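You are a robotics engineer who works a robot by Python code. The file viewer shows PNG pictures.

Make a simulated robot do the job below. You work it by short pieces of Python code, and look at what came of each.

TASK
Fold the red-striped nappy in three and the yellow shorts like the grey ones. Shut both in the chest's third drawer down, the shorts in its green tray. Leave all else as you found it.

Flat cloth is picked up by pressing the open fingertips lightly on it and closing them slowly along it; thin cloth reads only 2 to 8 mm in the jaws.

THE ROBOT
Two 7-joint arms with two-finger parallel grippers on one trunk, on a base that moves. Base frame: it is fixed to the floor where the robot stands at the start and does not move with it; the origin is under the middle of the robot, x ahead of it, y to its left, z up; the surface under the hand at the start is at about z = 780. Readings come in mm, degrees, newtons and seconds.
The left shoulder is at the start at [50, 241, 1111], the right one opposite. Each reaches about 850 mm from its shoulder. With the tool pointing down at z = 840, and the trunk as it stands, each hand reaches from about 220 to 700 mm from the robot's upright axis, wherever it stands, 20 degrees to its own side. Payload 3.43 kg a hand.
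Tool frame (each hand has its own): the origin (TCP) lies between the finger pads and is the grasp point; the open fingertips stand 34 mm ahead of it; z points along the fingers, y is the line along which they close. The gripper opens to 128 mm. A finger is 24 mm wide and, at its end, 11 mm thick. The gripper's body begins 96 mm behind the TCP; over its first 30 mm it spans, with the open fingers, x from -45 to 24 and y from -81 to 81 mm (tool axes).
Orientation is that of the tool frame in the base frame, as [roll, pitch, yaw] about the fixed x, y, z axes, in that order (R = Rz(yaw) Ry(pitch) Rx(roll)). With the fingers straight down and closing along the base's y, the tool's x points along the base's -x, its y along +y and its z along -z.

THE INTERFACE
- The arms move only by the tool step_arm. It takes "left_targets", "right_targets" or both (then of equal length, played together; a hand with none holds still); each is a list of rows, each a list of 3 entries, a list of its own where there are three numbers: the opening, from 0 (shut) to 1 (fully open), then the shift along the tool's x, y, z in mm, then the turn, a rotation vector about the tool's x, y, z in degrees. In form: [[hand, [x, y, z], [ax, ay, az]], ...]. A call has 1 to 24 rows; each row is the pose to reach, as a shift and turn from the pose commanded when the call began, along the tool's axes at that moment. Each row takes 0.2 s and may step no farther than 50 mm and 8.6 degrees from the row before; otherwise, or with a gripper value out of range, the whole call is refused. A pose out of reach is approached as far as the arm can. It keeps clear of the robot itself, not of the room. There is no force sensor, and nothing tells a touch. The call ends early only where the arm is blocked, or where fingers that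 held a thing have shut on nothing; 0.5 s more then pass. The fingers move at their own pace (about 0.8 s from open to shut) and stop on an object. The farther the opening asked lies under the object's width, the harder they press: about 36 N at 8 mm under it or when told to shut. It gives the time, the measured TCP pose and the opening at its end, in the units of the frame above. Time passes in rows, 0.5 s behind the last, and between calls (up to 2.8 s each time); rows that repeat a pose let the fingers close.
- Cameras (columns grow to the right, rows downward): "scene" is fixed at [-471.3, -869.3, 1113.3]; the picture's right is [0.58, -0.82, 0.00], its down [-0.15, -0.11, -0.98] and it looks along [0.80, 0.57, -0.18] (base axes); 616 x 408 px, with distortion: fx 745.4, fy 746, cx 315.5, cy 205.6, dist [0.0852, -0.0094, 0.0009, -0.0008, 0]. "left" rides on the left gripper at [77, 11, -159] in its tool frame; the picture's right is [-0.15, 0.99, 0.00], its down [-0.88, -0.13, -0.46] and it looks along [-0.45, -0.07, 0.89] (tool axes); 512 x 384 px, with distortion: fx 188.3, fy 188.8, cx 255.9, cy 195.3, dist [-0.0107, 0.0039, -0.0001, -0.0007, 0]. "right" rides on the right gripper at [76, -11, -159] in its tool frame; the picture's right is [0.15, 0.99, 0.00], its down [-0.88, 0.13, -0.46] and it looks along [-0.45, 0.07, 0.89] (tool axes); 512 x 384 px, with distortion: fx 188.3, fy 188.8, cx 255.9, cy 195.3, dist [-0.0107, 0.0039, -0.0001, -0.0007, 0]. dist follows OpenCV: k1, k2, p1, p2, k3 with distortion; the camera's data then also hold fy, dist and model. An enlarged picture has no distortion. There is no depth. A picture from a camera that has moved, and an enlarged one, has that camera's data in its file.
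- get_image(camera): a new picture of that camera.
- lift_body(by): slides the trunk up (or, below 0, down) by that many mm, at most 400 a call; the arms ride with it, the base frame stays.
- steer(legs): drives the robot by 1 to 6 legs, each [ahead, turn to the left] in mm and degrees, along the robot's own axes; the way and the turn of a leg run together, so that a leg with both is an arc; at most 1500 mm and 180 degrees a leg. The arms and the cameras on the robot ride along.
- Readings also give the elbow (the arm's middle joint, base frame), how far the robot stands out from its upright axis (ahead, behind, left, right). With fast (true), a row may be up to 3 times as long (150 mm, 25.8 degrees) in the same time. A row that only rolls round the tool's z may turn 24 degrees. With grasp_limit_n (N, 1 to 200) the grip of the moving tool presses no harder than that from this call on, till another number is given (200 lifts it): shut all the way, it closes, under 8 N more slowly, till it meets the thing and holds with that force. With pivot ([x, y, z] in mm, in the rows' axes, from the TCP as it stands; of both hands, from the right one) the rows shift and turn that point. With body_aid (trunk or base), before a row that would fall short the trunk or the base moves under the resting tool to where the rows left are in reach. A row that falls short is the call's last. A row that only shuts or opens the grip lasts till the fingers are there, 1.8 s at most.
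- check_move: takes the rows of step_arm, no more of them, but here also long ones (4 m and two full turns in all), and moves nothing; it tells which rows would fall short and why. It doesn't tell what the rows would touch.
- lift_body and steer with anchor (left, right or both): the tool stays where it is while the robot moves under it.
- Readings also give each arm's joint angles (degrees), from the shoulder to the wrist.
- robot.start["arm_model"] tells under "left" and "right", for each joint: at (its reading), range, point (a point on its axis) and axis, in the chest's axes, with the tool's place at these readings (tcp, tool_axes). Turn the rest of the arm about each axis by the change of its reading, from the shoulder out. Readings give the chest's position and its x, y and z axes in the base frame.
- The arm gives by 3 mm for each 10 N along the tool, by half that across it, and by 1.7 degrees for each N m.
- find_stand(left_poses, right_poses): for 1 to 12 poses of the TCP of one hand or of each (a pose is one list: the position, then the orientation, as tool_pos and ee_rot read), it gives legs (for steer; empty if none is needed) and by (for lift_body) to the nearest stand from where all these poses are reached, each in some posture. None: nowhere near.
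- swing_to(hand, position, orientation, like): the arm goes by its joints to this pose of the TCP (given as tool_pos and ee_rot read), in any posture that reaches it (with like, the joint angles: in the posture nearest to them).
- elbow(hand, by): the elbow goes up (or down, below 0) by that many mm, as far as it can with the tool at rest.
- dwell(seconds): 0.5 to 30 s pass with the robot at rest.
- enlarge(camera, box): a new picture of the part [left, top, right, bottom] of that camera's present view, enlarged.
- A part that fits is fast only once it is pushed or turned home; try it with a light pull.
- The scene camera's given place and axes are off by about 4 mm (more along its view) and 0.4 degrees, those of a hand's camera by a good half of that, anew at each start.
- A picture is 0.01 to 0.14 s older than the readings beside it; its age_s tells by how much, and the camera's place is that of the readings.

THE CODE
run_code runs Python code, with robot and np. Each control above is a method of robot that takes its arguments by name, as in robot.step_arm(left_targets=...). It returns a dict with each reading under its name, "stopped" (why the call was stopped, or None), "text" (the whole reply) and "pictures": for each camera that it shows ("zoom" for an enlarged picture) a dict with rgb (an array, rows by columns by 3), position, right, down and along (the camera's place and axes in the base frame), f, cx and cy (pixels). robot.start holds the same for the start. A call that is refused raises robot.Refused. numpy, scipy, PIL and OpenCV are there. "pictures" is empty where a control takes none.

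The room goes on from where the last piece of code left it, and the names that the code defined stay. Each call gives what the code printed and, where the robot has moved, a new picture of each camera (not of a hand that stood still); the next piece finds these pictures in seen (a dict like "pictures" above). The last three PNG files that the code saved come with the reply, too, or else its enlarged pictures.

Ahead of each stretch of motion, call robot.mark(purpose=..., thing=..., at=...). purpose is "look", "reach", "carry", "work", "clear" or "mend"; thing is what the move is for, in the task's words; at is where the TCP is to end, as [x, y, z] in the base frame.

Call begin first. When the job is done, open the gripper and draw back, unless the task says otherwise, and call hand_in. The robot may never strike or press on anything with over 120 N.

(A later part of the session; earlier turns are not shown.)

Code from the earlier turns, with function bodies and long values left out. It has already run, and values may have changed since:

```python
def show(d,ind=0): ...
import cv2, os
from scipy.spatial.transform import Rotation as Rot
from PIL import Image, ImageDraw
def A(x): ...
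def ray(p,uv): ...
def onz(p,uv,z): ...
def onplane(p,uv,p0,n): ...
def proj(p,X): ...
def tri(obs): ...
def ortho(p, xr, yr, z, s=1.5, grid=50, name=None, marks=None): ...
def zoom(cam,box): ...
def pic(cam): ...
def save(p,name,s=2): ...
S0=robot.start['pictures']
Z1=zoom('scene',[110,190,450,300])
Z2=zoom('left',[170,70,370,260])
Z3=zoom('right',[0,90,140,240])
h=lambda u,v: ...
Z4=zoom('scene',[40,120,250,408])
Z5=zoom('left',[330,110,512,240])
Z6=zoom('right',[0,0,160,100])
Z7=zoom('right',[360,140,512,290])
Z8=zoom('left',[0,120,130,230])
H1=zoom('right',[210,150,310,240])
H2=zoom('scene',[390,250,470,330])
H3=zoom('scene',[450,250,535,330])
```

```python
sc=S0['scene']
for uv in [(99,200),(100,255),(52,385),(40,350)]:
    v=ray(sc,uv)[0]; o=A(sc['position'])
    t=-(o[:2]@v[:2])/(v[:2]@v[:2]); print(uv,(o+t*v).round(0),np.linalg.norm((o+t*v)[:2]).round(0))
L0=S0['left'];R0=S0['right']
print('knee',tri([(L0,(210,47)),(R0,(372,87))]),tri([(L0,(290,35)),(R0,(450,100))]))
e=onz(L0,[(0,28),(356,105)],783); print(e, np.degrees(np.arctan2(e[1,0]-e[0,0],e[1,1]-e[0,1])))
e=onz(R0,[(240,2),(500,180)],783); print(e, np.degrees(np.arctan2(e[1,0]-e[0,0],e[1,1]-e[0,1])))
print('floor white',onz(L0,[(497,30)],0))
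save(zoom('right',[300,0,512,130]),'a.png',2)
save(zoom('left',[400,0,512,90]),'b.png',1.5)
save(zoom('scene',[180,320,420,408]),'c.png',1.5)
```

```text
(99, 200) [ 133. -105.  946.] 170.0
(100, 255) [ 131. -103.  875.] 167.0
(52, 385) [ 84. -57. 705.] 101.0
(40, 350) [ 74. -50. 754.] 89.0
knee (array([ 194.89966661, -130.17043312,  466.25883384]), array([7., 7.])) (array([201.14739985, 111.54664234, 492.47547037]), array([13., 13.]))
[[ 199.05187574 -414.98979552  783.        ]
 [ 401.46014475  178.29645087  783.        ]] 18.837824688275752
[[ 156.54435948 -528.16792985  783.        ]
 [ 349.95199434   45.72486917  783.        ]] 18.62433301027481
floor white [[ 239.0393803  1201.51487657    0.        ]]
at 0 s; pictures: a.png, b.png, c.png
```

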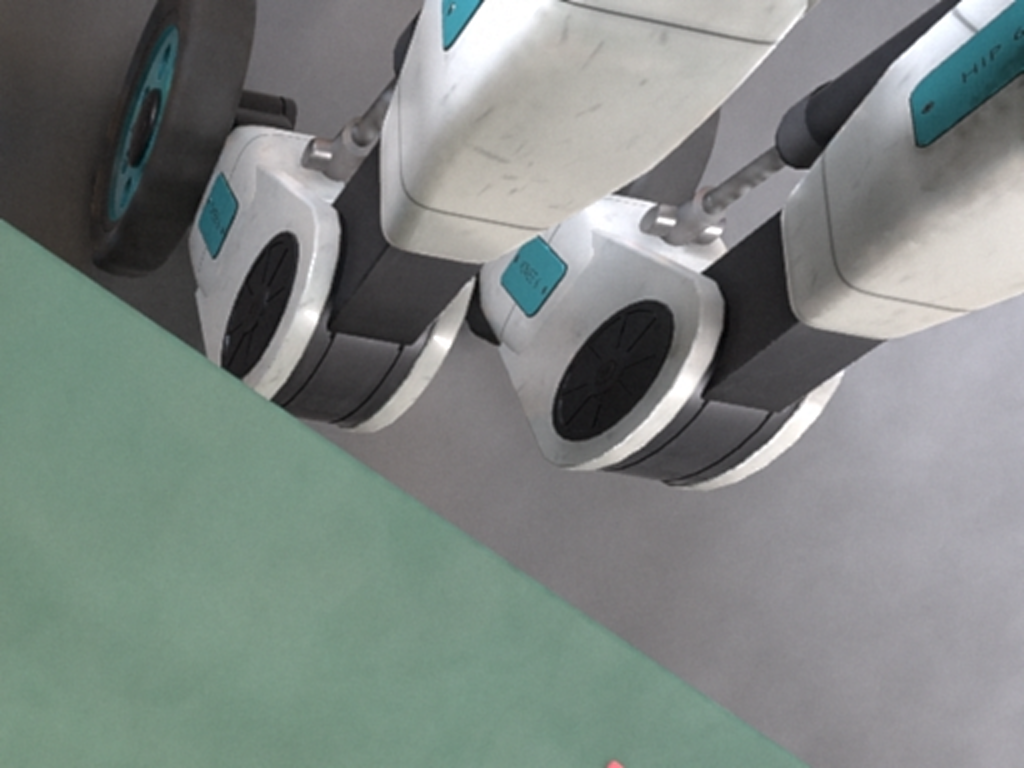

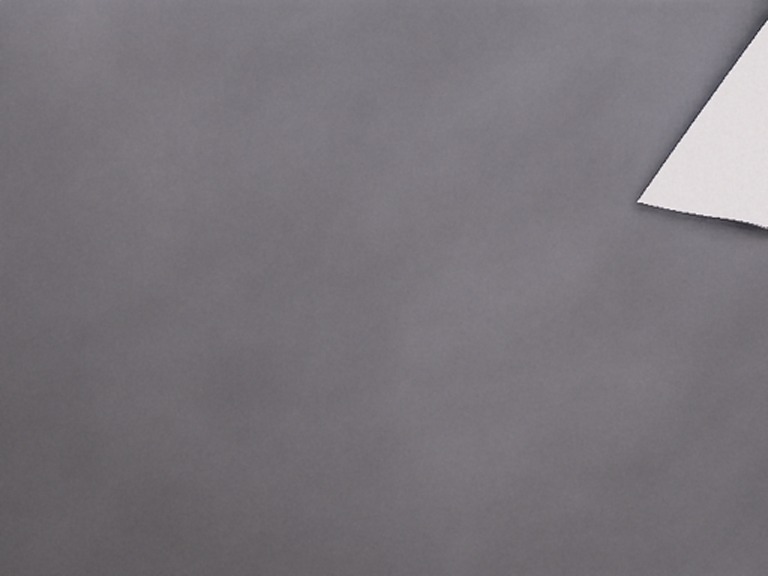

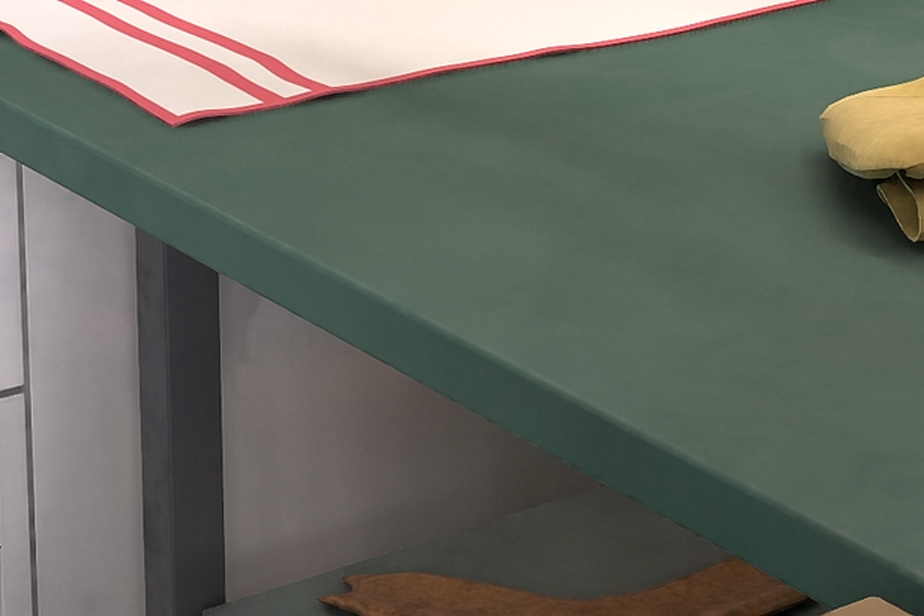

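```python
TH=np.radians(-18.7)
U=A([np.cos(TH),np.sin(TH),0]); V=A([-np.sin(TH),np.cos(TH),0]); ZZ=A([0,0,1])
RT=np.stack([U,V,ZZ],1)
def W(u,v,z): return RT@A([u,v,z])
def T(p): return A(p)@RT
def Rrpy(e): return Rot.from_euler('xyz',e,degrees=True).as_matrix()
def rpy(R): return Rot.from_matrix(R).as_euler('xyz',degrees=True)
ST=dict(robot.start)
def pose(hand,st=None):
    st=st or ST
    return A(st[hand+'_tool_pos']),Rrpy(st[hand+'_ee_rot'])
def tipbox(hand,st=None):
    st=st or ST
    p,R=pose(hand,st); w=st[hand+'_gripper_width']/2
    return A([p+R@A([x,s*y,34]) for s in(-1,1) for x,y in[(-12,w),(12,w),(12,w+11),(-12,w+11)]])
def overlay(p,pts,name,s=2,lines=None):
    im=cv2.resize(p['rgb'],None,fx=s,fy=s,interpolation=cv2.INTER_CUBIC)
    for q in (proj(p,pts)+.5)*s-.5:
        cv2.drawMarker(im,(int(round(q[0])),int(round(q[1]))),(255,0,255),cv2.MARKER_CROSS,12,1)
    Image.fromarray(im).save(name)
F1=zoom('scene',[375,130,520,215]); overlay(F1,tipbox('right'),'a.png')
F2=zoom('scene',[165,90,275,150]); overlay(F2,tipbox('left'),'b.png')
F3=zoom('scene',[310,190,450,270]); save(F3,'c.png')
print(((proj(F1,tipbox('right'))+.5)*2-.5).round(0),((proj(F2,tipbox('left'))+.5)*2-.5).round(0))
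```

```text
[[1034.  665.]
 [ 967.  691.]
 [1044.  700.]
 [1110.  674.]
 [ 223.  576.]
 [ 144.  598.]
 [  79.  591.]
 [ 159.  569.]] [[ 968.  654.]
 [ 859.  668.]
 [ 918.  673.]
 [1027.  659.]
 [ 324.  606.]
 [ 211.  619.]
 [ 159.  615.]
 [ 272.  602.]]
at 0 s; pictures: a.png, b.png, c.png
```

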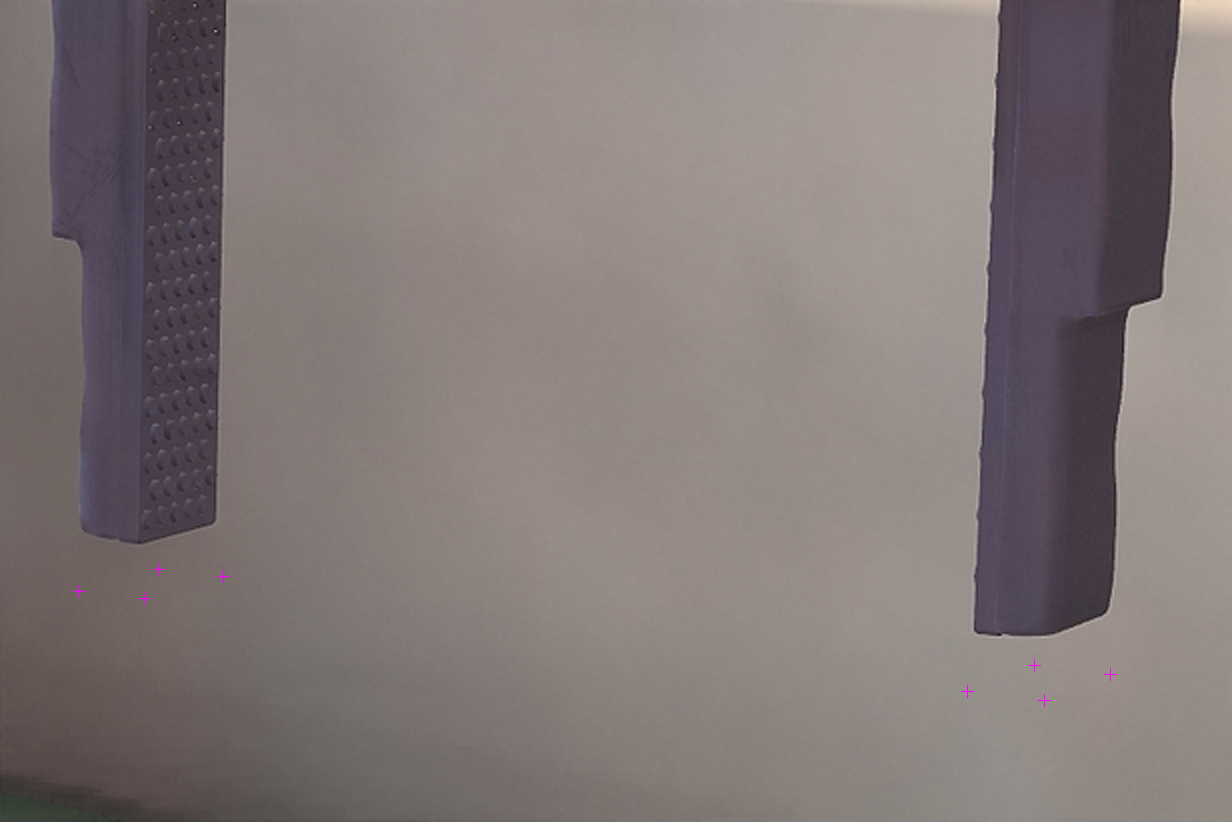

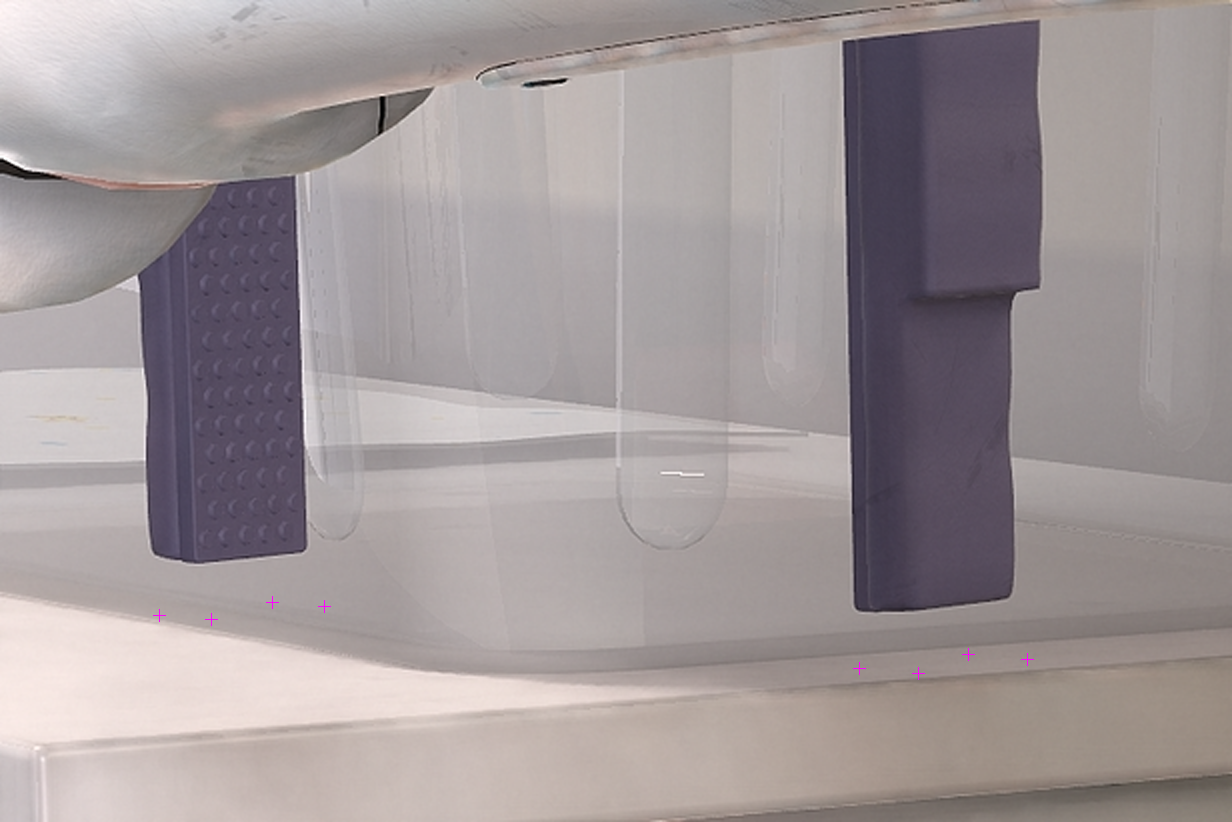

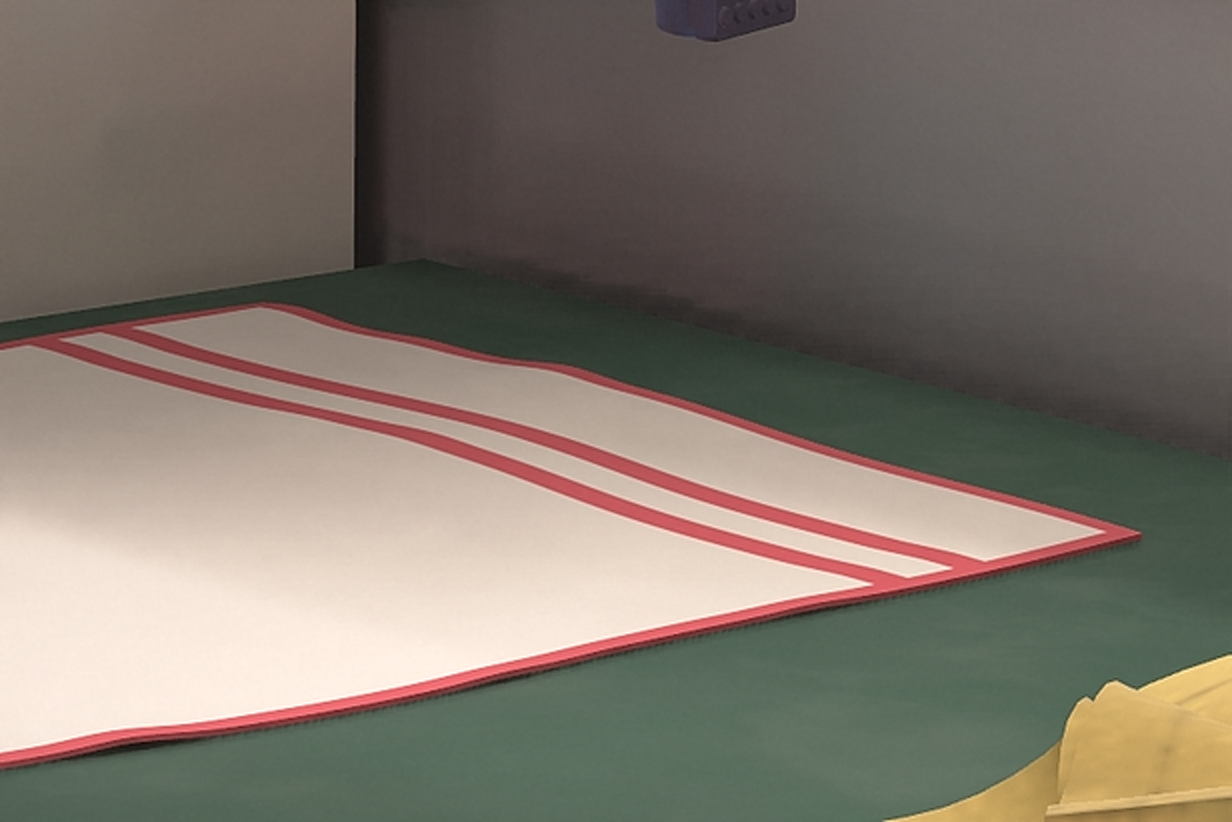

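```python
G1=zoom('right',[165,140,345,230]); overlay(G1,tipbox('right'),'a.png')
G2=zoom('left',[165,140,345,230]); overlay(G2,tipbox('left'),'b.png')
print(((proj(G1,tipbox('right'))+.5)*2-.5).round(0),((proj(G2,tipbox('left'))+.5)*2-.5).round(0))
```

```text
[[189. 356.]
 [190. 237.]
 [130. 228.]
 [132. 348.]
 [824. 440.]
 [858. 331.]
 [913. 338.]
 [877. 447.]] [[213. 446.]
 [178. 336.]
 [123. 344.]
 [160. 453.]
 [851. 359.]
 [850. 240.]
 [910. 231.]
 [908. 352.]]
at 0 s; pictures: a.png, b.png
```

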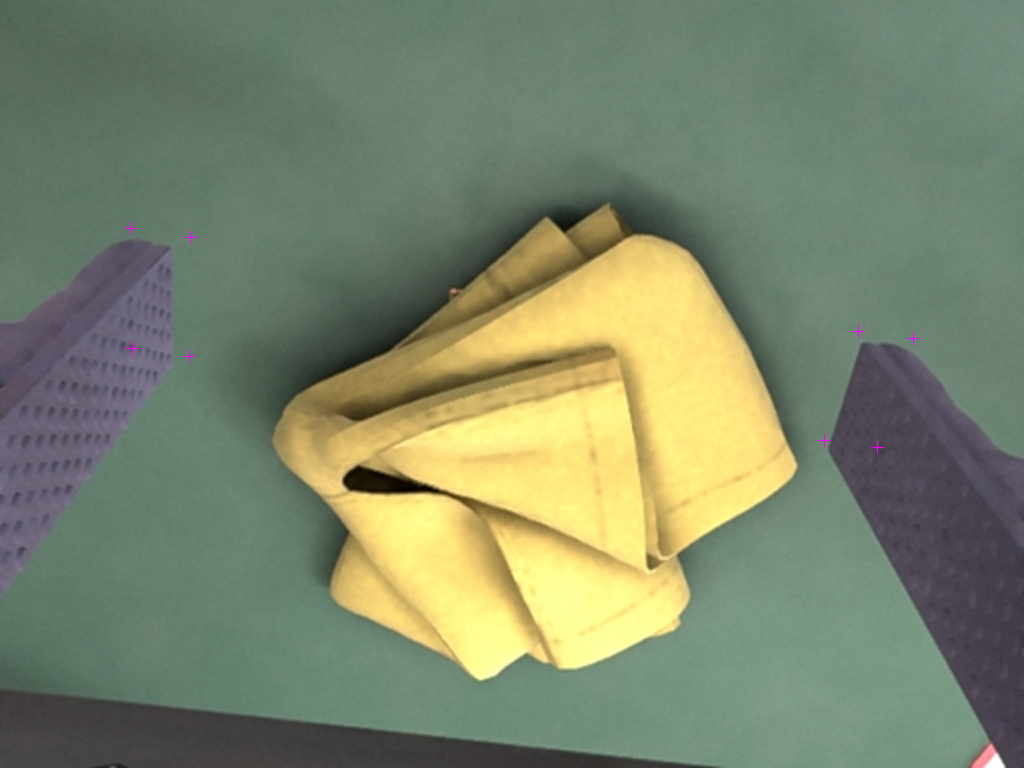

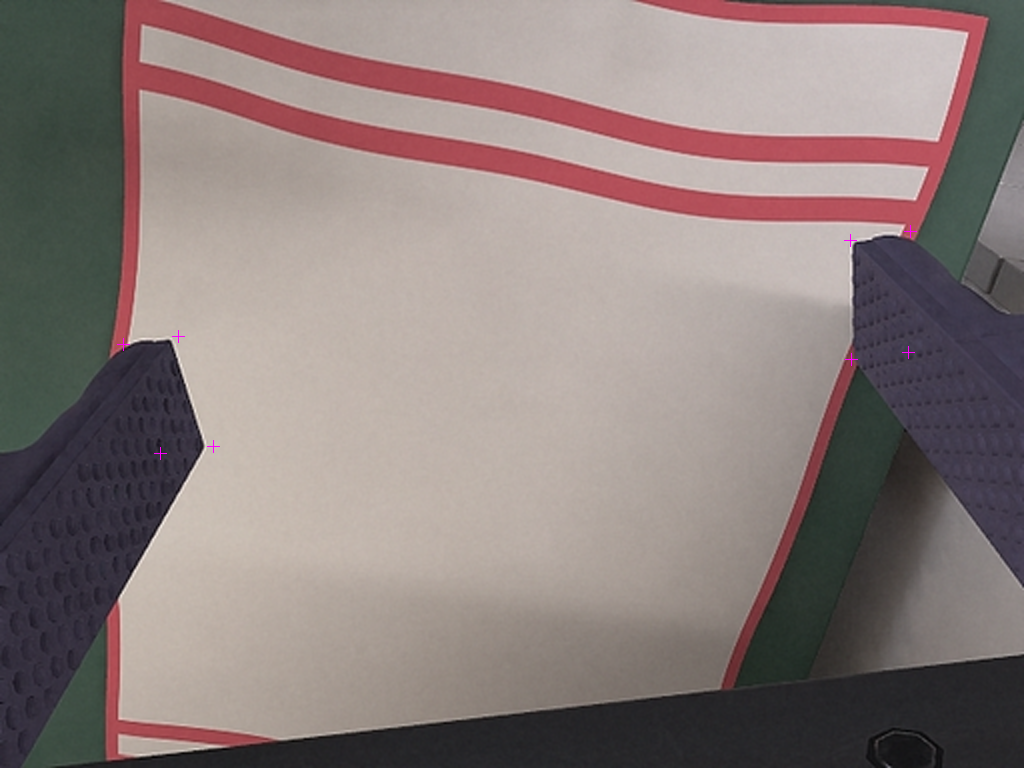

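```python
from scipy.optimize import least_squares
CAL={k:np.zeros(6) for k in('scene','left','right')}
def corr(p,c):
    q=dict(p); M=np.stack([A(p['right']),A(p['down']),A(p['along'])],1)
    u_,s_,vt=np.linalg.svd(M); M=u_@vt
    M2=M@Rot.from_rotvec(np.radians(c[3:])).as_matrix()
    q['position']=A(p['position'])+M@c[:3]; q['right'],q['down'],q['along']=M2.T
    return q
hh=lambda u,v,s:((u+.5)/s-.5,(v+.5)/s-.5)
known=[('scene',F1,h(976,633),'right',1),('scene',F1,h(216,524),'right',4),('scene',F1,h(140,544),'right',5),
('scene',F2,h(856,611),'left',1),('scene',F2,h(307,551),'left',4),('scene',F2,h(196,563),'left',5),
('right',G1,h(172,366),'right',0),('right',G1,h(171,247),'right',1),('right',G1,h(829,449),'right',4),('right',G1,h(861,342),'right',5),
('left',G2,h(205,447),'left',0),('left',G2,h(171,340),'left',1),('left',G2,h(854,360),'left',4),('left',G2,h(853,242),'left',5)]
free={'NR':[('scene',Z1,h(414,562)),('left',Z2,h(182,87)),('right',Z7,h(573,95))],
'NL':[('scene',Z1,h(118,422)),('left',Z2,h(789,204))],
's1':[('right',Z7,h(433,259)),('left',Z2,h(187,256)),('scene',Z1,h(564,526))],
's2':[('right',Z7,h(876,501)),('left',Z2,h(729,352)),('scene',Z1,h(258,401))],
'TNL':[('scene',Z1,h(33,425)),('left',Z2,h(864,141))],
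'k1R':[('scene',Z4,h(347,222)),('left',Z5,h(675,415))],'k2R':[('scene',Z4,h(360,480)),('left',Z5,h(330,275))],
'k3R':[('scene',Z4,h(374,746)),('left',Z5,h(141,200))],'k3L':[('scene',Z4,h(201,600)),('left',Z5,h(646,298))],
'P2':[('scene',H2,h(236,356)),('left',Z8,h(778,341)),('right',H1,hh(1080,505,2.4))],
'P1':[('scene',H2,h(604,360)),('left',Z8,h(368,257)),('right',H1,hh(750,293,2.4))],
}
names=list(free); X0=[tri([(p,uv) for _,p,uv in free[n]])[0] for n in names]
cams=['scene','left','right']
def res(x):
    c={k:x[6*i:6*i+6] for i,k in enumerate(cams)}; dz=x[18]; r=[]
    def e(cam,p,uv,X,s):
        q=corr(p,c[cam]); d=X-q['position']; v=ray(q,uv)[0]; return np.cross(d,v)/s
    for cam,p,uv,hd,i in known:
        r+=list(e(cam,p,uv,tipbox(hd)[i]+pose(hd)[1][:,2]*dz,0.8))
    for j,n in enumerate(names):
        for cam,p,uv in free[n]: r+=list(e(cam,p,uv,x[19+3*j:22+3*j],2.0 if n[0] in 'kPT' else 0.8))
    r+=list(c['scene']/A([3,3,6,.3,.3,.3]))+list(c['left']/A([2,2,2,.2,.2,.2]))+list(c['right']/A([2,2,2,.2,.2,.2]))+[dz/2]
    return A(r)
s=least_squares(res,np.r_[np.zeros(19),np.ravel(X0)])
print(s.cost,s.x[:18].reshape(3,6).round(2),s.x[18])
for i,k in enumerate(cams): CAL[k]=s.x[6*i:6*i+6]
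for j,n in enumerate(names): print(n,T(s.x[19+3*j:22+3*j]).round(1))
C=lambda p,cam: corr(p,CAL[cam])
zn=s.x[21]
print(T(onz(C(F3,'scene'),[h(1141,534),h(265,302),h(422,260)],zn)).round(0))
```

```text
11.030551682690236 [[-2.09  2.63  2.7  -0.12  0.16  0.06]
 [ 0.11  1.35 -0.53  0.2   0.09 -0.02]
 [ 1.42 -1.18  2.74 -0.09 -0.05  0.18]] -3.0913777794273547
NR [356.9 -21.6 784. ]
NL [354.9 274.8 784.4]
s1 [432.6 -17.2 785.3]
s2 [430.4 271.  785.2]
TNL [321.3 300.6 782.6]
k1R [420.4 518.9 835.7]
k2R [421.5 520.2 637.8]
k3R [423.8 522.8 422.7]
k3L [423.3 923.8 423.1]
P2 [ 539.3 -191.9  795.2]
P1 [ 521.4 -282.8  820.2]
[[811. -19. 784.]
 [812. 281. 784.]
 [877. 300. 784.]]
at 0 s; pictures: none, as the robot has not moved
```

```python
AM=robot.start['arm_model']
def fk(hand,q):
    m=AM[hand]; R=np.eye(3); t=np.zeros(3); pts=[]
    for i in range(7):
        a=A(m['axis'][i]); a/=np.linalg.norm(a); p=A(m['point'][i])
        pts.append(R@p+t)
        Ri=Rot.from_rotvec(a*np.radians(q[i]-m['at'][i])).as_matrix()
        t=R@(p-Ri@p)+t; R=R@Ri
    return R@A(m['tcp'])+t,R@A(m['tool_axes']).T,pts
def Rz(d): return Rot.from_euler('z',d,degrees=True).as_matrix()
def chest(bu,bv,hd,z=1110.7):  # table-frame stand
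    return W(bu,bv,z),Rz(hd-18.7)
def ik(hand,p,R,ch,q0,w=0.02):
    pc=ch[1].T@(A(p)-ch[0]); Rc=ch[1].T@R
    lo,hi=A(AM[hand]['range']).T
    def f(q):
        a,b,_=fk(hand,q)
        return np.r_[a-pc,np.degrees(Rot.from_matrix(b@Rc.T).as_rotvec())*4,w*(q-q0)]
    s=least_squares(f,np.clip(q0,lo+1.5,hi-1.5),bounds=(lo+1,hi-1))
    r=f(s.x); return s.x,np.linalg.norm(r[:6]),T(ch[1]@fk(hand,s.x)[2][3]+ch[0])
R0t=RT@np.diag([-1,1,-1.])
def ori(yaw=0,tilt=0,lean=0):
    # yaw from the table's inward axis; tilt>0: fingers point away (along yaw); lean>0: fingers point to the left
    return RT@Rz(yaw)@Rot.from_euler('x',lean,degrees=True).as_matrix()@Rot.from_euler('y',-tilt,degrees=True).as_matrix()@np.diag([-1,1,-1.])
TIP=34.
def tcp_of(tip,R): return W(*tip)-R[:,2]*TIP
def tip_now(hand,st=None):
    p,R=pose(hand,st); return T(p+R[:,2]*TIP)
CMD={hd:[*pose(hd),1.0] for hd in('left','right')}
def upd(r,sync=False):
    global ST
    ST={k:v for k,v in r.items() if k!='pictures'}
    if sync:
        for hd in CMD: CMD[hd][0],CMD[hd][1]=pose(hd)
def base_now():
    x,y,hd=ST['robot x, y, heading']; b=T([x,y,0]); return b[0],b[1],hd+18.7
def status():
    print('t',ST['clock'],'stopped',ST.get('stopped'),'base',np.round(base_now(),1),'chest z',ST['chest position'][2])
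    for hd in('left','right'):
        p,R=pose(hd)
        print(hd,'tip',tip_now(hd).round(1),'err',T(p-CMD[hd][0]).round(1),round(np.degrees(Rot.from_matrix(R@CMD[hd][1].T).magnitude()),1),'w',ST[hd+'_gripper_width'],'q',np.round(ST[hd+'_joint angles']).astype(int).tolist(),'elb',T(ST[hd+'_elbow']).round(0))
def rows_of(hand,path):
    p0,R0,_=CMD[hand]
    return [[float(np.clip(o,0,1)),(R0.T@(p-p0)).tolist(),np.degrees(Rot.from_matrix(R0.T@R).as_rotvec()).tolist()] for p,R,o in path]
def run(L=None,R=None,**kw):
    n=len(L if L is not None else R)
    for i in range(0,n,24):
        a={}
        if L is not None: a['left_targets']=rows_of('left',L[i:i+24])
        if R is not None: a['right_targets']=rows_of('right',R[i:i+24])
        r=robot.step_arm(**a,**kw); upd(r)
        if L is not None: CMD['left']=list(L[i:i+24][-1])
        if R is not None: CMD['right']=list(R[i:i+24][-1])
        if r['stopped']:
            print('STOPPED',r['text']); upd(r,True); return r
    return r
def check(L=None,R=None):
    a={}
    sub=lambda P:[P[i] for i in sorted(set(np.linspace(0,len(P)-1,min(24,len(P))).round().astype(int)))]
    if L is not None: a['left_targets']=rows_of('left',sub(L))
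    if R is not None: a['right_targets']=rows_of('right',sub(R))
    print(robot.check_move(**a)['text'])
from scipy.interpolate import PchipInterpolator, CubicSpline
def ease(s,a=0.25):
    # trapezoid velocity
    s=A(s); v=1/(1-a)
    return np.where(s<a,v*s*s/(2*a),np.where(s>1-a,1-v*(1-s)**2/(2*a),v*(s-a/2)))
def curve(hand,wps,start=None,M=400):
    # wps: (tip in table frame, R, opening mm); gives dense samples, with equal parameter share for each leg
    p0,R0,o0=start or CMD[hand]
    tips=[T(p0+R0[:,2]*TIP)]+[A(w[0]) for w in wps]; Rs=[R0]+[w[1] for w in wps]; os_=[o0]+[w[2]/128. for w in wps]
    k=np.arange(len(tips)); Rm=Rs[len(Rs)//2]
    rv=[Rot.from_matrix(Rm.T@R).as_rotvec() for R in Rs]
    return len(wps),PchipInterpolator(k,tips),PchipInterpolator(k,rv),PchipInterpolator(k,os_),Rm
def ev(c,t):
    R=c[4]@Rot.from_rotvec(c[2](t)).as_matrix(); return (tcp_of(c[1](t),R),R,float(c[3](t)))
def plan(L=None,R=None,v=35.,w=7.,n=None,sL=None,sR=None,a=0.25):
    cs={hd:curve(hd,wp,s) for hd,wp,s in(('left',L,sL),('right',R,sR)) if wp is not None}
    tt=np.linspace(0,1,201); d=np.zeros(200)+1e-4
    for hd,c in cs.items():
        P=[ev(c,t*c[0]) for t in tt]
        dp=np.linalg.norm(np.diff([p[0] for p in P],axis=0),axis=1)/v
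        Rr=Rot.from_matrix([p[1] for p in P]); dr=np.degrees((Rr[:-1].inv()*Rr[1:]).magnitude())/w
        d=np.maximum(d,np.maximum(dp,dr))
    S=np.r_[0,np.cumsum(d)]; N=max(n or 2,int(np.ceil(S[-1]/(1-a))))
    ts=np.interp(ease(np.arange(1,N+1)/N,a)*S[-1],S,tt)
    out={hd:[ev(c,t*c[0]) for t in ts] for hd,c in cs.items()}
    return out.get('left'),out.get('right')
def go(L=None,R=None,v=35.,w=7.,n=None,**kw):
    a,b=plan(L,R,v,w,n); r=run(a,b,**kw); return r
qL=A(ST['left_joint angles']); qR=A(ST['right_joint angles'])
for st in[(85,30,8),(60,20,8),(30,10,8)]:
  ch=chest(*st); print(st)
  for u,tl in[(808,20),(808,30),(808,40),(520,45),(520,30),(375,30),(375,20),(650,0),(650,-10)]:
    R=ori(0,tl); a=ik('left',tcp_of((u,245,785),R),R,ch,qL); b=ik('right',tcp_of((u,12,785),R),R,ch,qR)
    print(u,tl,'L',round(a[1]),a[0].round(0),a[2].round(0),'R',round(b[1]),b[0].round(0),b[2].round(0))
```

```text
(85, 30, 8)
808 20 L 6 [ 83.  -7. -94.   8.  90. -62.   8.] [ 409.  261. 1074.] R 0 [  92.    2. -120.   36.  101.  -59.   44.] [ 475. -153. 1110.]
808 30 L 0 [ 84.  11. -99.  44.  78. -52.  33.] [ 399.  355. 1077.] R 0 [  94.    9. -120.   57.   82.  -52.   65.] [ 478. -191. 1124.]
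808 40 L 0 [  84.   18. -103.   60.   60.  -44.   52.] [ 386.  393. 1074.] R 0 [  92.   14. -117.   69.   58.  -53.   83.] [ 478. -216. 1110.]
520 45 L 0 [  76.   51. -109.  136.   16.  -75.   94.] [ 271.  530. 1054.] R 0 [  82.   18. -114.  129.   30. -101.  125.] [ 472. -238. 1060.]
520 30 L 0 [  82.   48. -102.  129.   45.  -73.   81.] [ 286.  523. 1078.] R 0 [  91.   22. -111.  125.   52.  -86.  117.] [ 473. -260. 1111.]
375 30 L 53 [  75.   48. -102.  143.   43.  -88.   91.] [ 282.  521. 1049.] R 0 [  79.    7. -108.  141.   50. -110.  141.] [ 471. -178. 1047.]
375 20 L 26 [  81.   52. -101.  143.   57.  -83.   87.] [ 272.  533. 1076.] R 0 [  89.   13. -107.  139.   62.  -94.  136.] [ 478. -208. 1100.]
650 0 L 0 [ 86.  17. -95.  58.  90. -83.  33.] [ 389.  390. 1090.] R 0 [  99.   13. -118.   67.  109.  -70.   56.] [ 476. -214. 1149.]
650 -10 L 0 [ 85.   4. -94.  30.  94. -93.  18.] [ 407.  320. 1083.] R 0 [  94.    7. -116.   48.  118.  -82.   43.] [ 478. -180. 1125.]
(60, 20, 8)
808 20 L 24 [ 83.  -6. -90.   8.  86. -59.   7.] [ 384.  256. 1072.] R 6 [  85.  -10. -120.    8.  109.  -62.   28.] [ 431. -100. 1074.]
808 30 L 0 [ 83.   2. -97.  25.  84. -51.  19.] [ 382.  301. 1068.] R 0 [  92.    3. -122.   43.   90.  -51.   56.] [ 451. -168. 1110.]
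808 40 L 0 [  83.   14. -103.   49.   68.  -41.   43.] [ 369.  362. 1070.] R 0 [  91.    9. -120.   58.   64.  -49.   78.] [ 453. -198. 1108.]
520 45 L 0 [  76.   51. -106.  131.   18.  -71.   90.] [ 243.  522. 1055.] R 0 [  84.   18. -113.  124.   31.  -97.  122.] [ 449. -247. 1069.]
520 30 L 0 [  83.   48. -101.  124.   47.  -70.   77.] [ 262.  513. 1080.] R 0 [  92.   21. -111.  119.   53.  -82.  114.] [ 449. -265. 1116.]
375 30 L 36 [  75.   54. -101.  143.   41.  -82.   86.] [ 231.  530. 1057.] R 0 [  83.    9. -108.  137.   51. -105.  137.] [ 450. -198. 1066.]
375 20 L 9 [  82.   55. -101.  143.   54.  -81.   84.] [ 230.  534. 1081.] R 0 [  91.   14. -108.  134.   63.  -90.  132.] [ 453. -224. 1112.]
650 0 L 0 [ 86.  13. -94.  46.  91. -84.  26.] [ 372.  356. 1088.] R 0 [  97.    9. -117.   56.  111.  -73.   51.] [ 452. -199. 1138.]
650 -10 L 9 [ 85.  -6. -92.   8.  92. -93.   6.] [ 385.  256. 1081.] R 0 [  90.   -1. -115.   29.  118.  -87.   35.] [ 446. -146. 1104.]
(30, 10, 8)
808 20 L 47 [ 82.  -5. -86.   8.  82. -55.   6.] [ 354.  251. 1070.] R 29 [  85.  -10. -121.    8.  109.  -58.   28.] [ 401. -111. 1072.]
808 30 L 18 [ 81.  -5. -92.   8.  87. -48.   6.] [ 353.  251. 1062.] R 2 [  83.  -11. -123.    8.  105.  -53.   33.] [ 397. -105. 1065.]
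808 40 L 0 [  81.    5. -100.   29.   78.  -39.   25.] [ 348.  307. 1058.] R 0 [  90.    1. -124.   42.   76.  -44.   67.] [ 419. -169. 1097.]
520 45 L 0 [  76.   51. -104.  126.   22.  -66.   86.] [ 214.  511. 1056.] R 0 [  85.   18. -113.  119.   33.  -92.  119.] [ 420. -256. 1078.]
520 30 L 0 [  84.   47. -101.  117.   50.  -67.   72.] [ 237.  499. 1082.] R 0 [  94.   20. -111.  113.   55.  -78.  109.] [ 420. -268. 1122.]
375 30 L 14 [  78.   58. -102.  143.   39.  -78.   84.] [ 184.  531. 1068.] R 0 [  86.   11. -108.  133.   52.  -99.  132.] [ 422. -218. 1082.]
375 20 L 0 [  84.   57. -102.  140.   55.  -78.   80.] [ 193.  528. 1086.] R 0 [  93.   15. -108.  129.   65.  -86.  126.] [ 423. -240. 1123.]
650 0 L 0 [ 85.   2. -94.  22.  92. -84.  12.] [ 354.  289. 1085.] R 0 [  93.    2. -116.   39.  113.  -76.   42.] [ 419. -170. 1118.]
650 -10 L 30 [ 85.  -5. -89.   8.  88. -90.   5.] [ 355.  251. 1083.] R 14 [  86.  -10. -115.    8.  117.  -90.   25.] [ 400. -107. 1082.]
at 0 s; pictures: none, as the robot has not moved
```

```python
robot.mark(purpose='reach',thing='red-striped nappy',at=tcp_of((808,245,800),ori(0,30)).round().tolist())
r=robot.steer(legs=[[65,-11]]); upd(r,True); status()
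Gz=C(zoom('right',[0,60,190,230]),'right'); save(Gz,'a.png')
def orthoT(p,ur,vr,z,s=1.5,grid=50,name=None,marks=None):
    q=dict(p)
    for k in('position','right','down','along'): q[k]=T(p[k])
    return ortho(q,ur,vr,z,s,grid,name,marks)
orthoT(Gz,(550,900),(-900,-480),805,s=2.4,name='b.png')
```

```text
t 1.4 stopped None base [64.4 14.2  7.5] chest z 1110.7
left tip [500.6  48.2 993.6] err [0. 0. 0.] 0.0 w 127.9 q [106, 6, -82, 79, 104, -102, 76] elb [ 374.  312. 1197.]
right tip [ 473.4 -411.   954.6] err [0. 0. 0.] 0.0 w 127.9 q [152, 87, -133, 106, 98, -108, 19] elb [ 210. -521. 1131.]
at 1 s; pictures: scene, right, left, a.png, b.png
```

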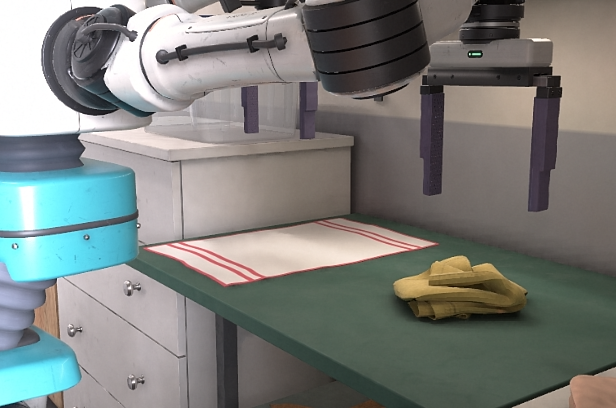

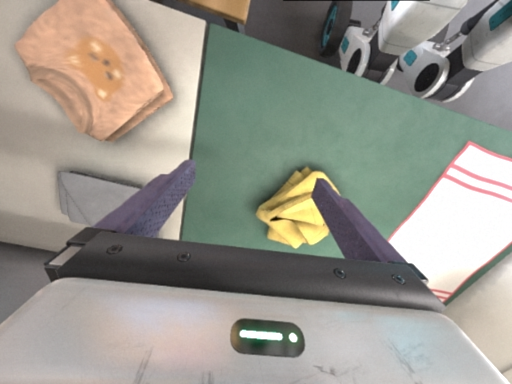

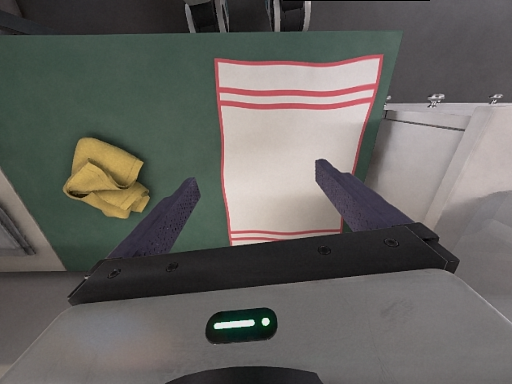

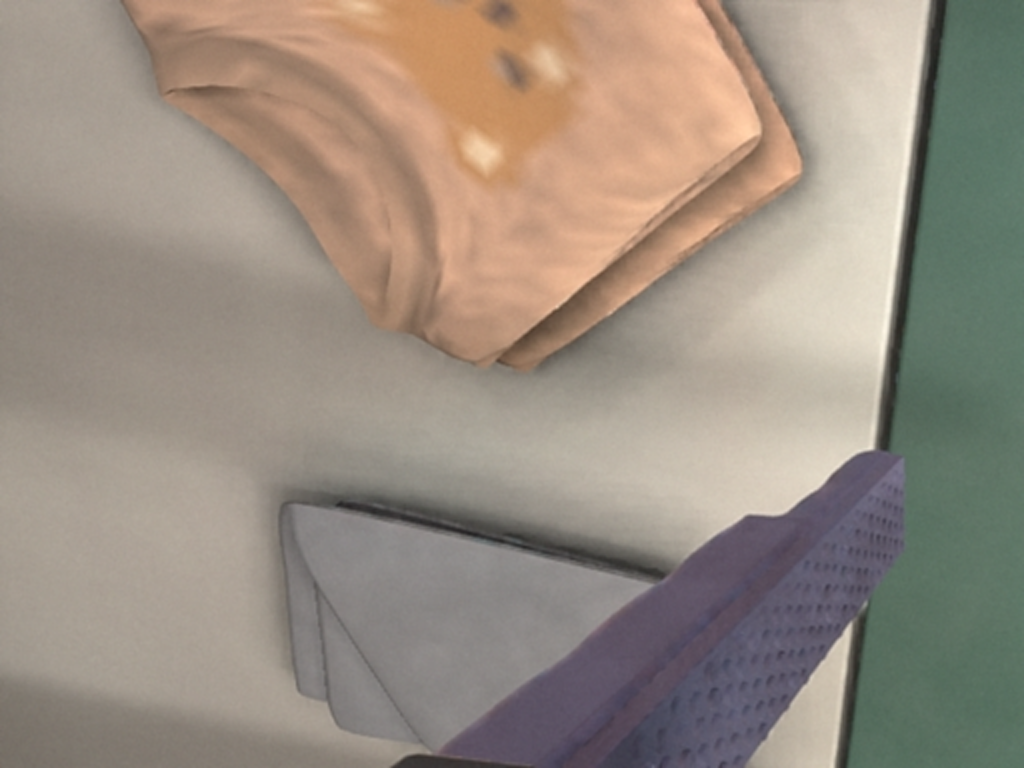

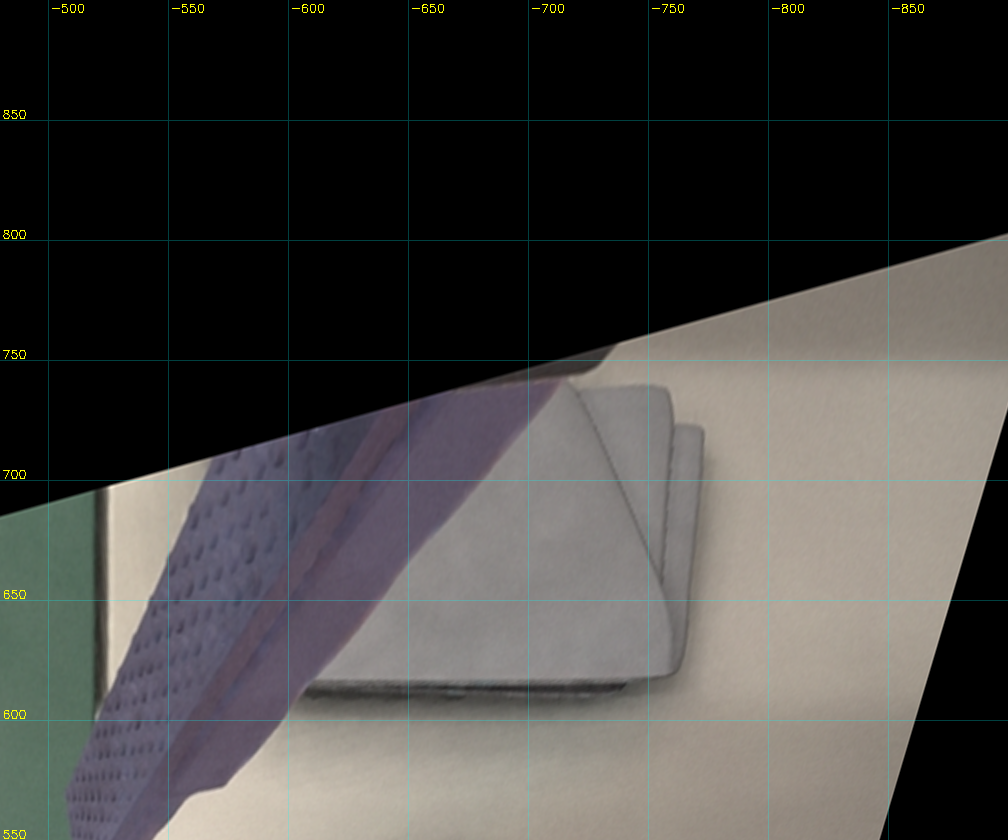

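```python
R30=ori(0,30)
L_,R_=plan(L=[((680,190,930),ori(3,18),80),((800,246,830),R30,44)],R=[((640,-170,925),ori(3,18),80),((800,14,830),R30,44)],v=42)
print(len(L_)); check(L_,R_)
robot.mark(purpose='reach',thing='red-striped nappy, far corners',at=tcp_of((809,246,787),R30).round().tolist())
run(L_,R_); status()
pl=C(pic('left'),'left'); pr=C(pic('right'),'right')
orthoT(pl,(680,880),(130,330),784,s=4,grid=20,name='a.png'); orthoT(pr,(680,880),(-80,120),784,s=4,grid=20,name='b.png')
```

```text
18
every row is in reach
t 5.3 stopped None base [64.6 14.3  7.5] chest z 1110.5
left tip [800.4 247.3 830.6] err [0.3 1.2 0.6] 0.3 w 45.8 q [87, 11, -93, 40, 78, -57, 26] elb [ 380.  339. 1091.]
right tip [799.8  14.5 829.8] err [-0.1  0.5 -0.1] 0.2 w 46.0 q [97, 4, -120, 48, 90, -55, 57] elb [ 450. -182. 1139.]
at 5 s; pictures: scene, right, left, a.png, b.png
```

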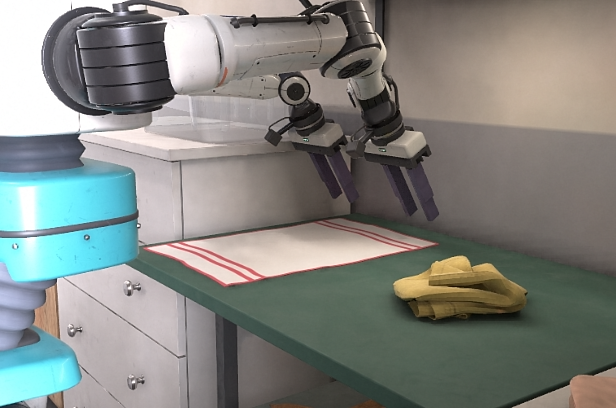

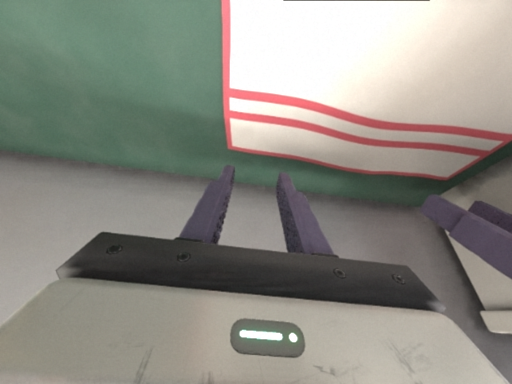

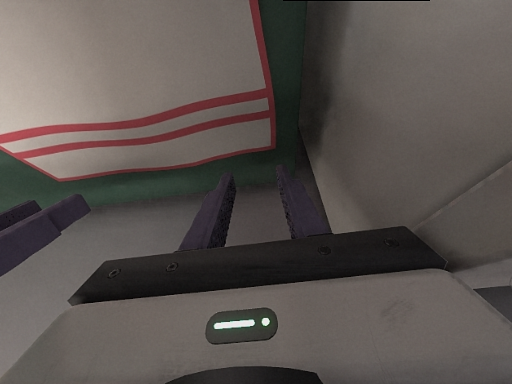

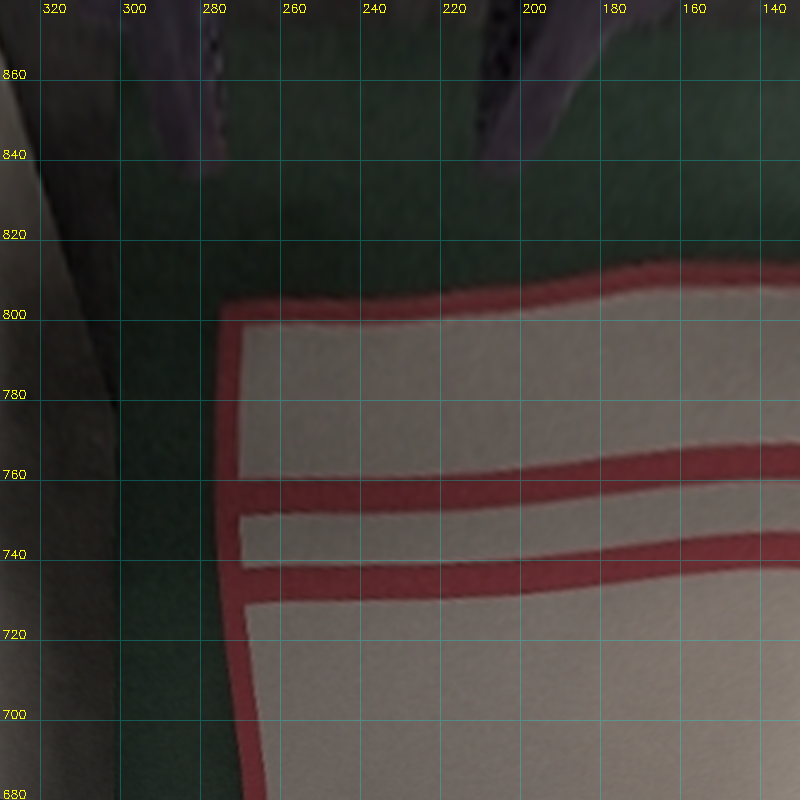

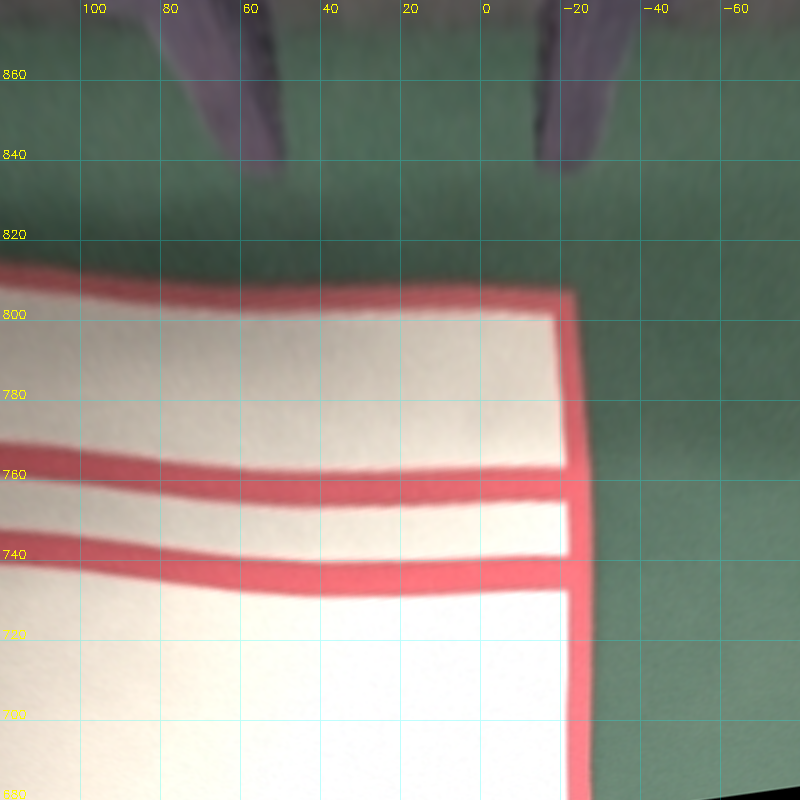

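```python
print(tri([(pl,(276.5,148)),(pr,(445,180))]),tri([(pl,(58,181.5)),(pr,(228,149))]))
go(L=[((802,240,800),R30,44),((802,240,787),R30,44)],R=[((804,12,800),R30,44),((804,12,787),R30,44)],v=10); status()
z=zoom('scene',[310,170,450,265]); save(z,'a.png')
```

```text
(array([856.38281302,   2.63823406, 779.11604275]), array([0.5, 0.5])) (array([ 757.44748349, -280.29343442,  784.23353617]), array([0.4, 0.4]))
t 7.5 stopped None base [64.6 14.3  7.5] chest z 1110.5
left tip [802.4 240.1 787.7] err [0.3 0.  0.7] 0.3 w 42.9 q [82, 8, -93, 35, 76, -53, 25] elb [ 382.  322. 1067.]
right tip [804.   12.3 787.6] err [-0.1  0.2  0.6] 0.2 w 43.9 q [92, 3, -120, 44, 87, -52, 57] elb [ 451. -176. 1110.]
at 8 s; pictures: scene, right, left, a.png
```

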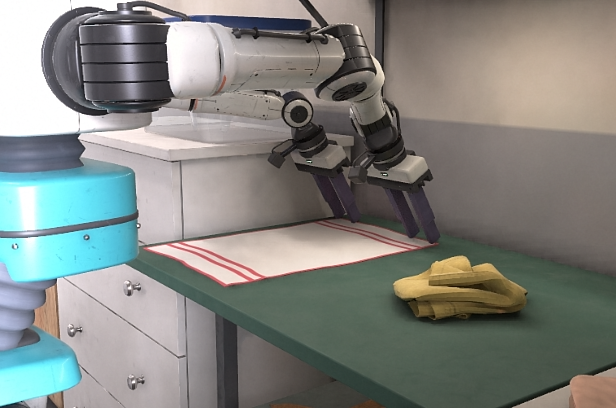

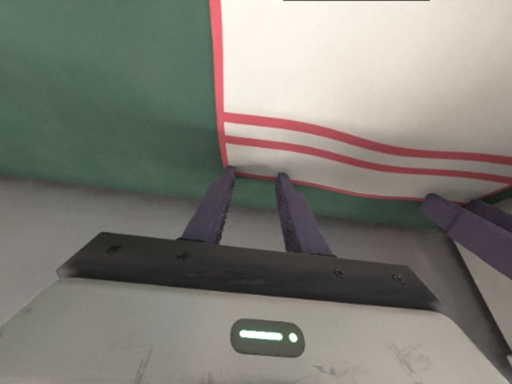

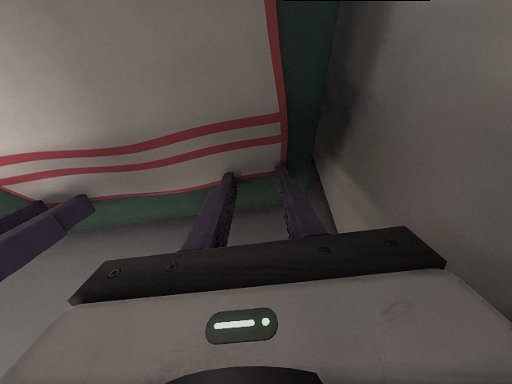

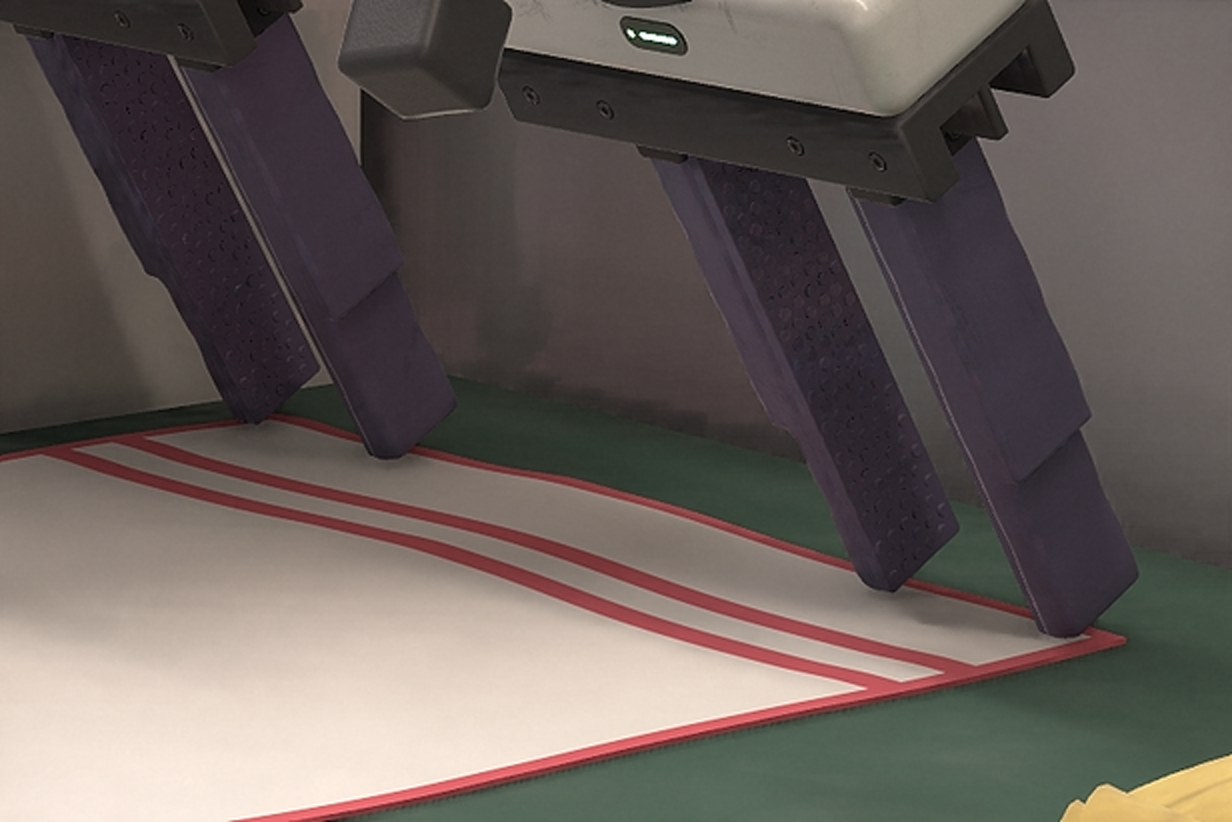

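```python
go(L=[((802,240,784),R30,44)],R=[((804,12,784),R30,44)],v=10); status()
z=zoom('scene',[370,210,450,260]); save(z,'a.png')
```

```text
t 8.0 stopped None base [64.6 14.3  7.5] chest z 1110.6
left tip [802.5 240.2 787.6] err [0.3 0.1 3.5] 0.4 w 42.9 q [82, 8, -93, 35, 76, -53, 25] elb [ 381.  322. 1066.]
right tip [804.1  12.3 787.2] err [-0.1  0.2  3.2] 0.4 w 43.9 q [92, 3, -120, 44, 87, -52, 57] elb [ 451. -176. 1109.]
at 8 s; pictures: scene, a.png
```

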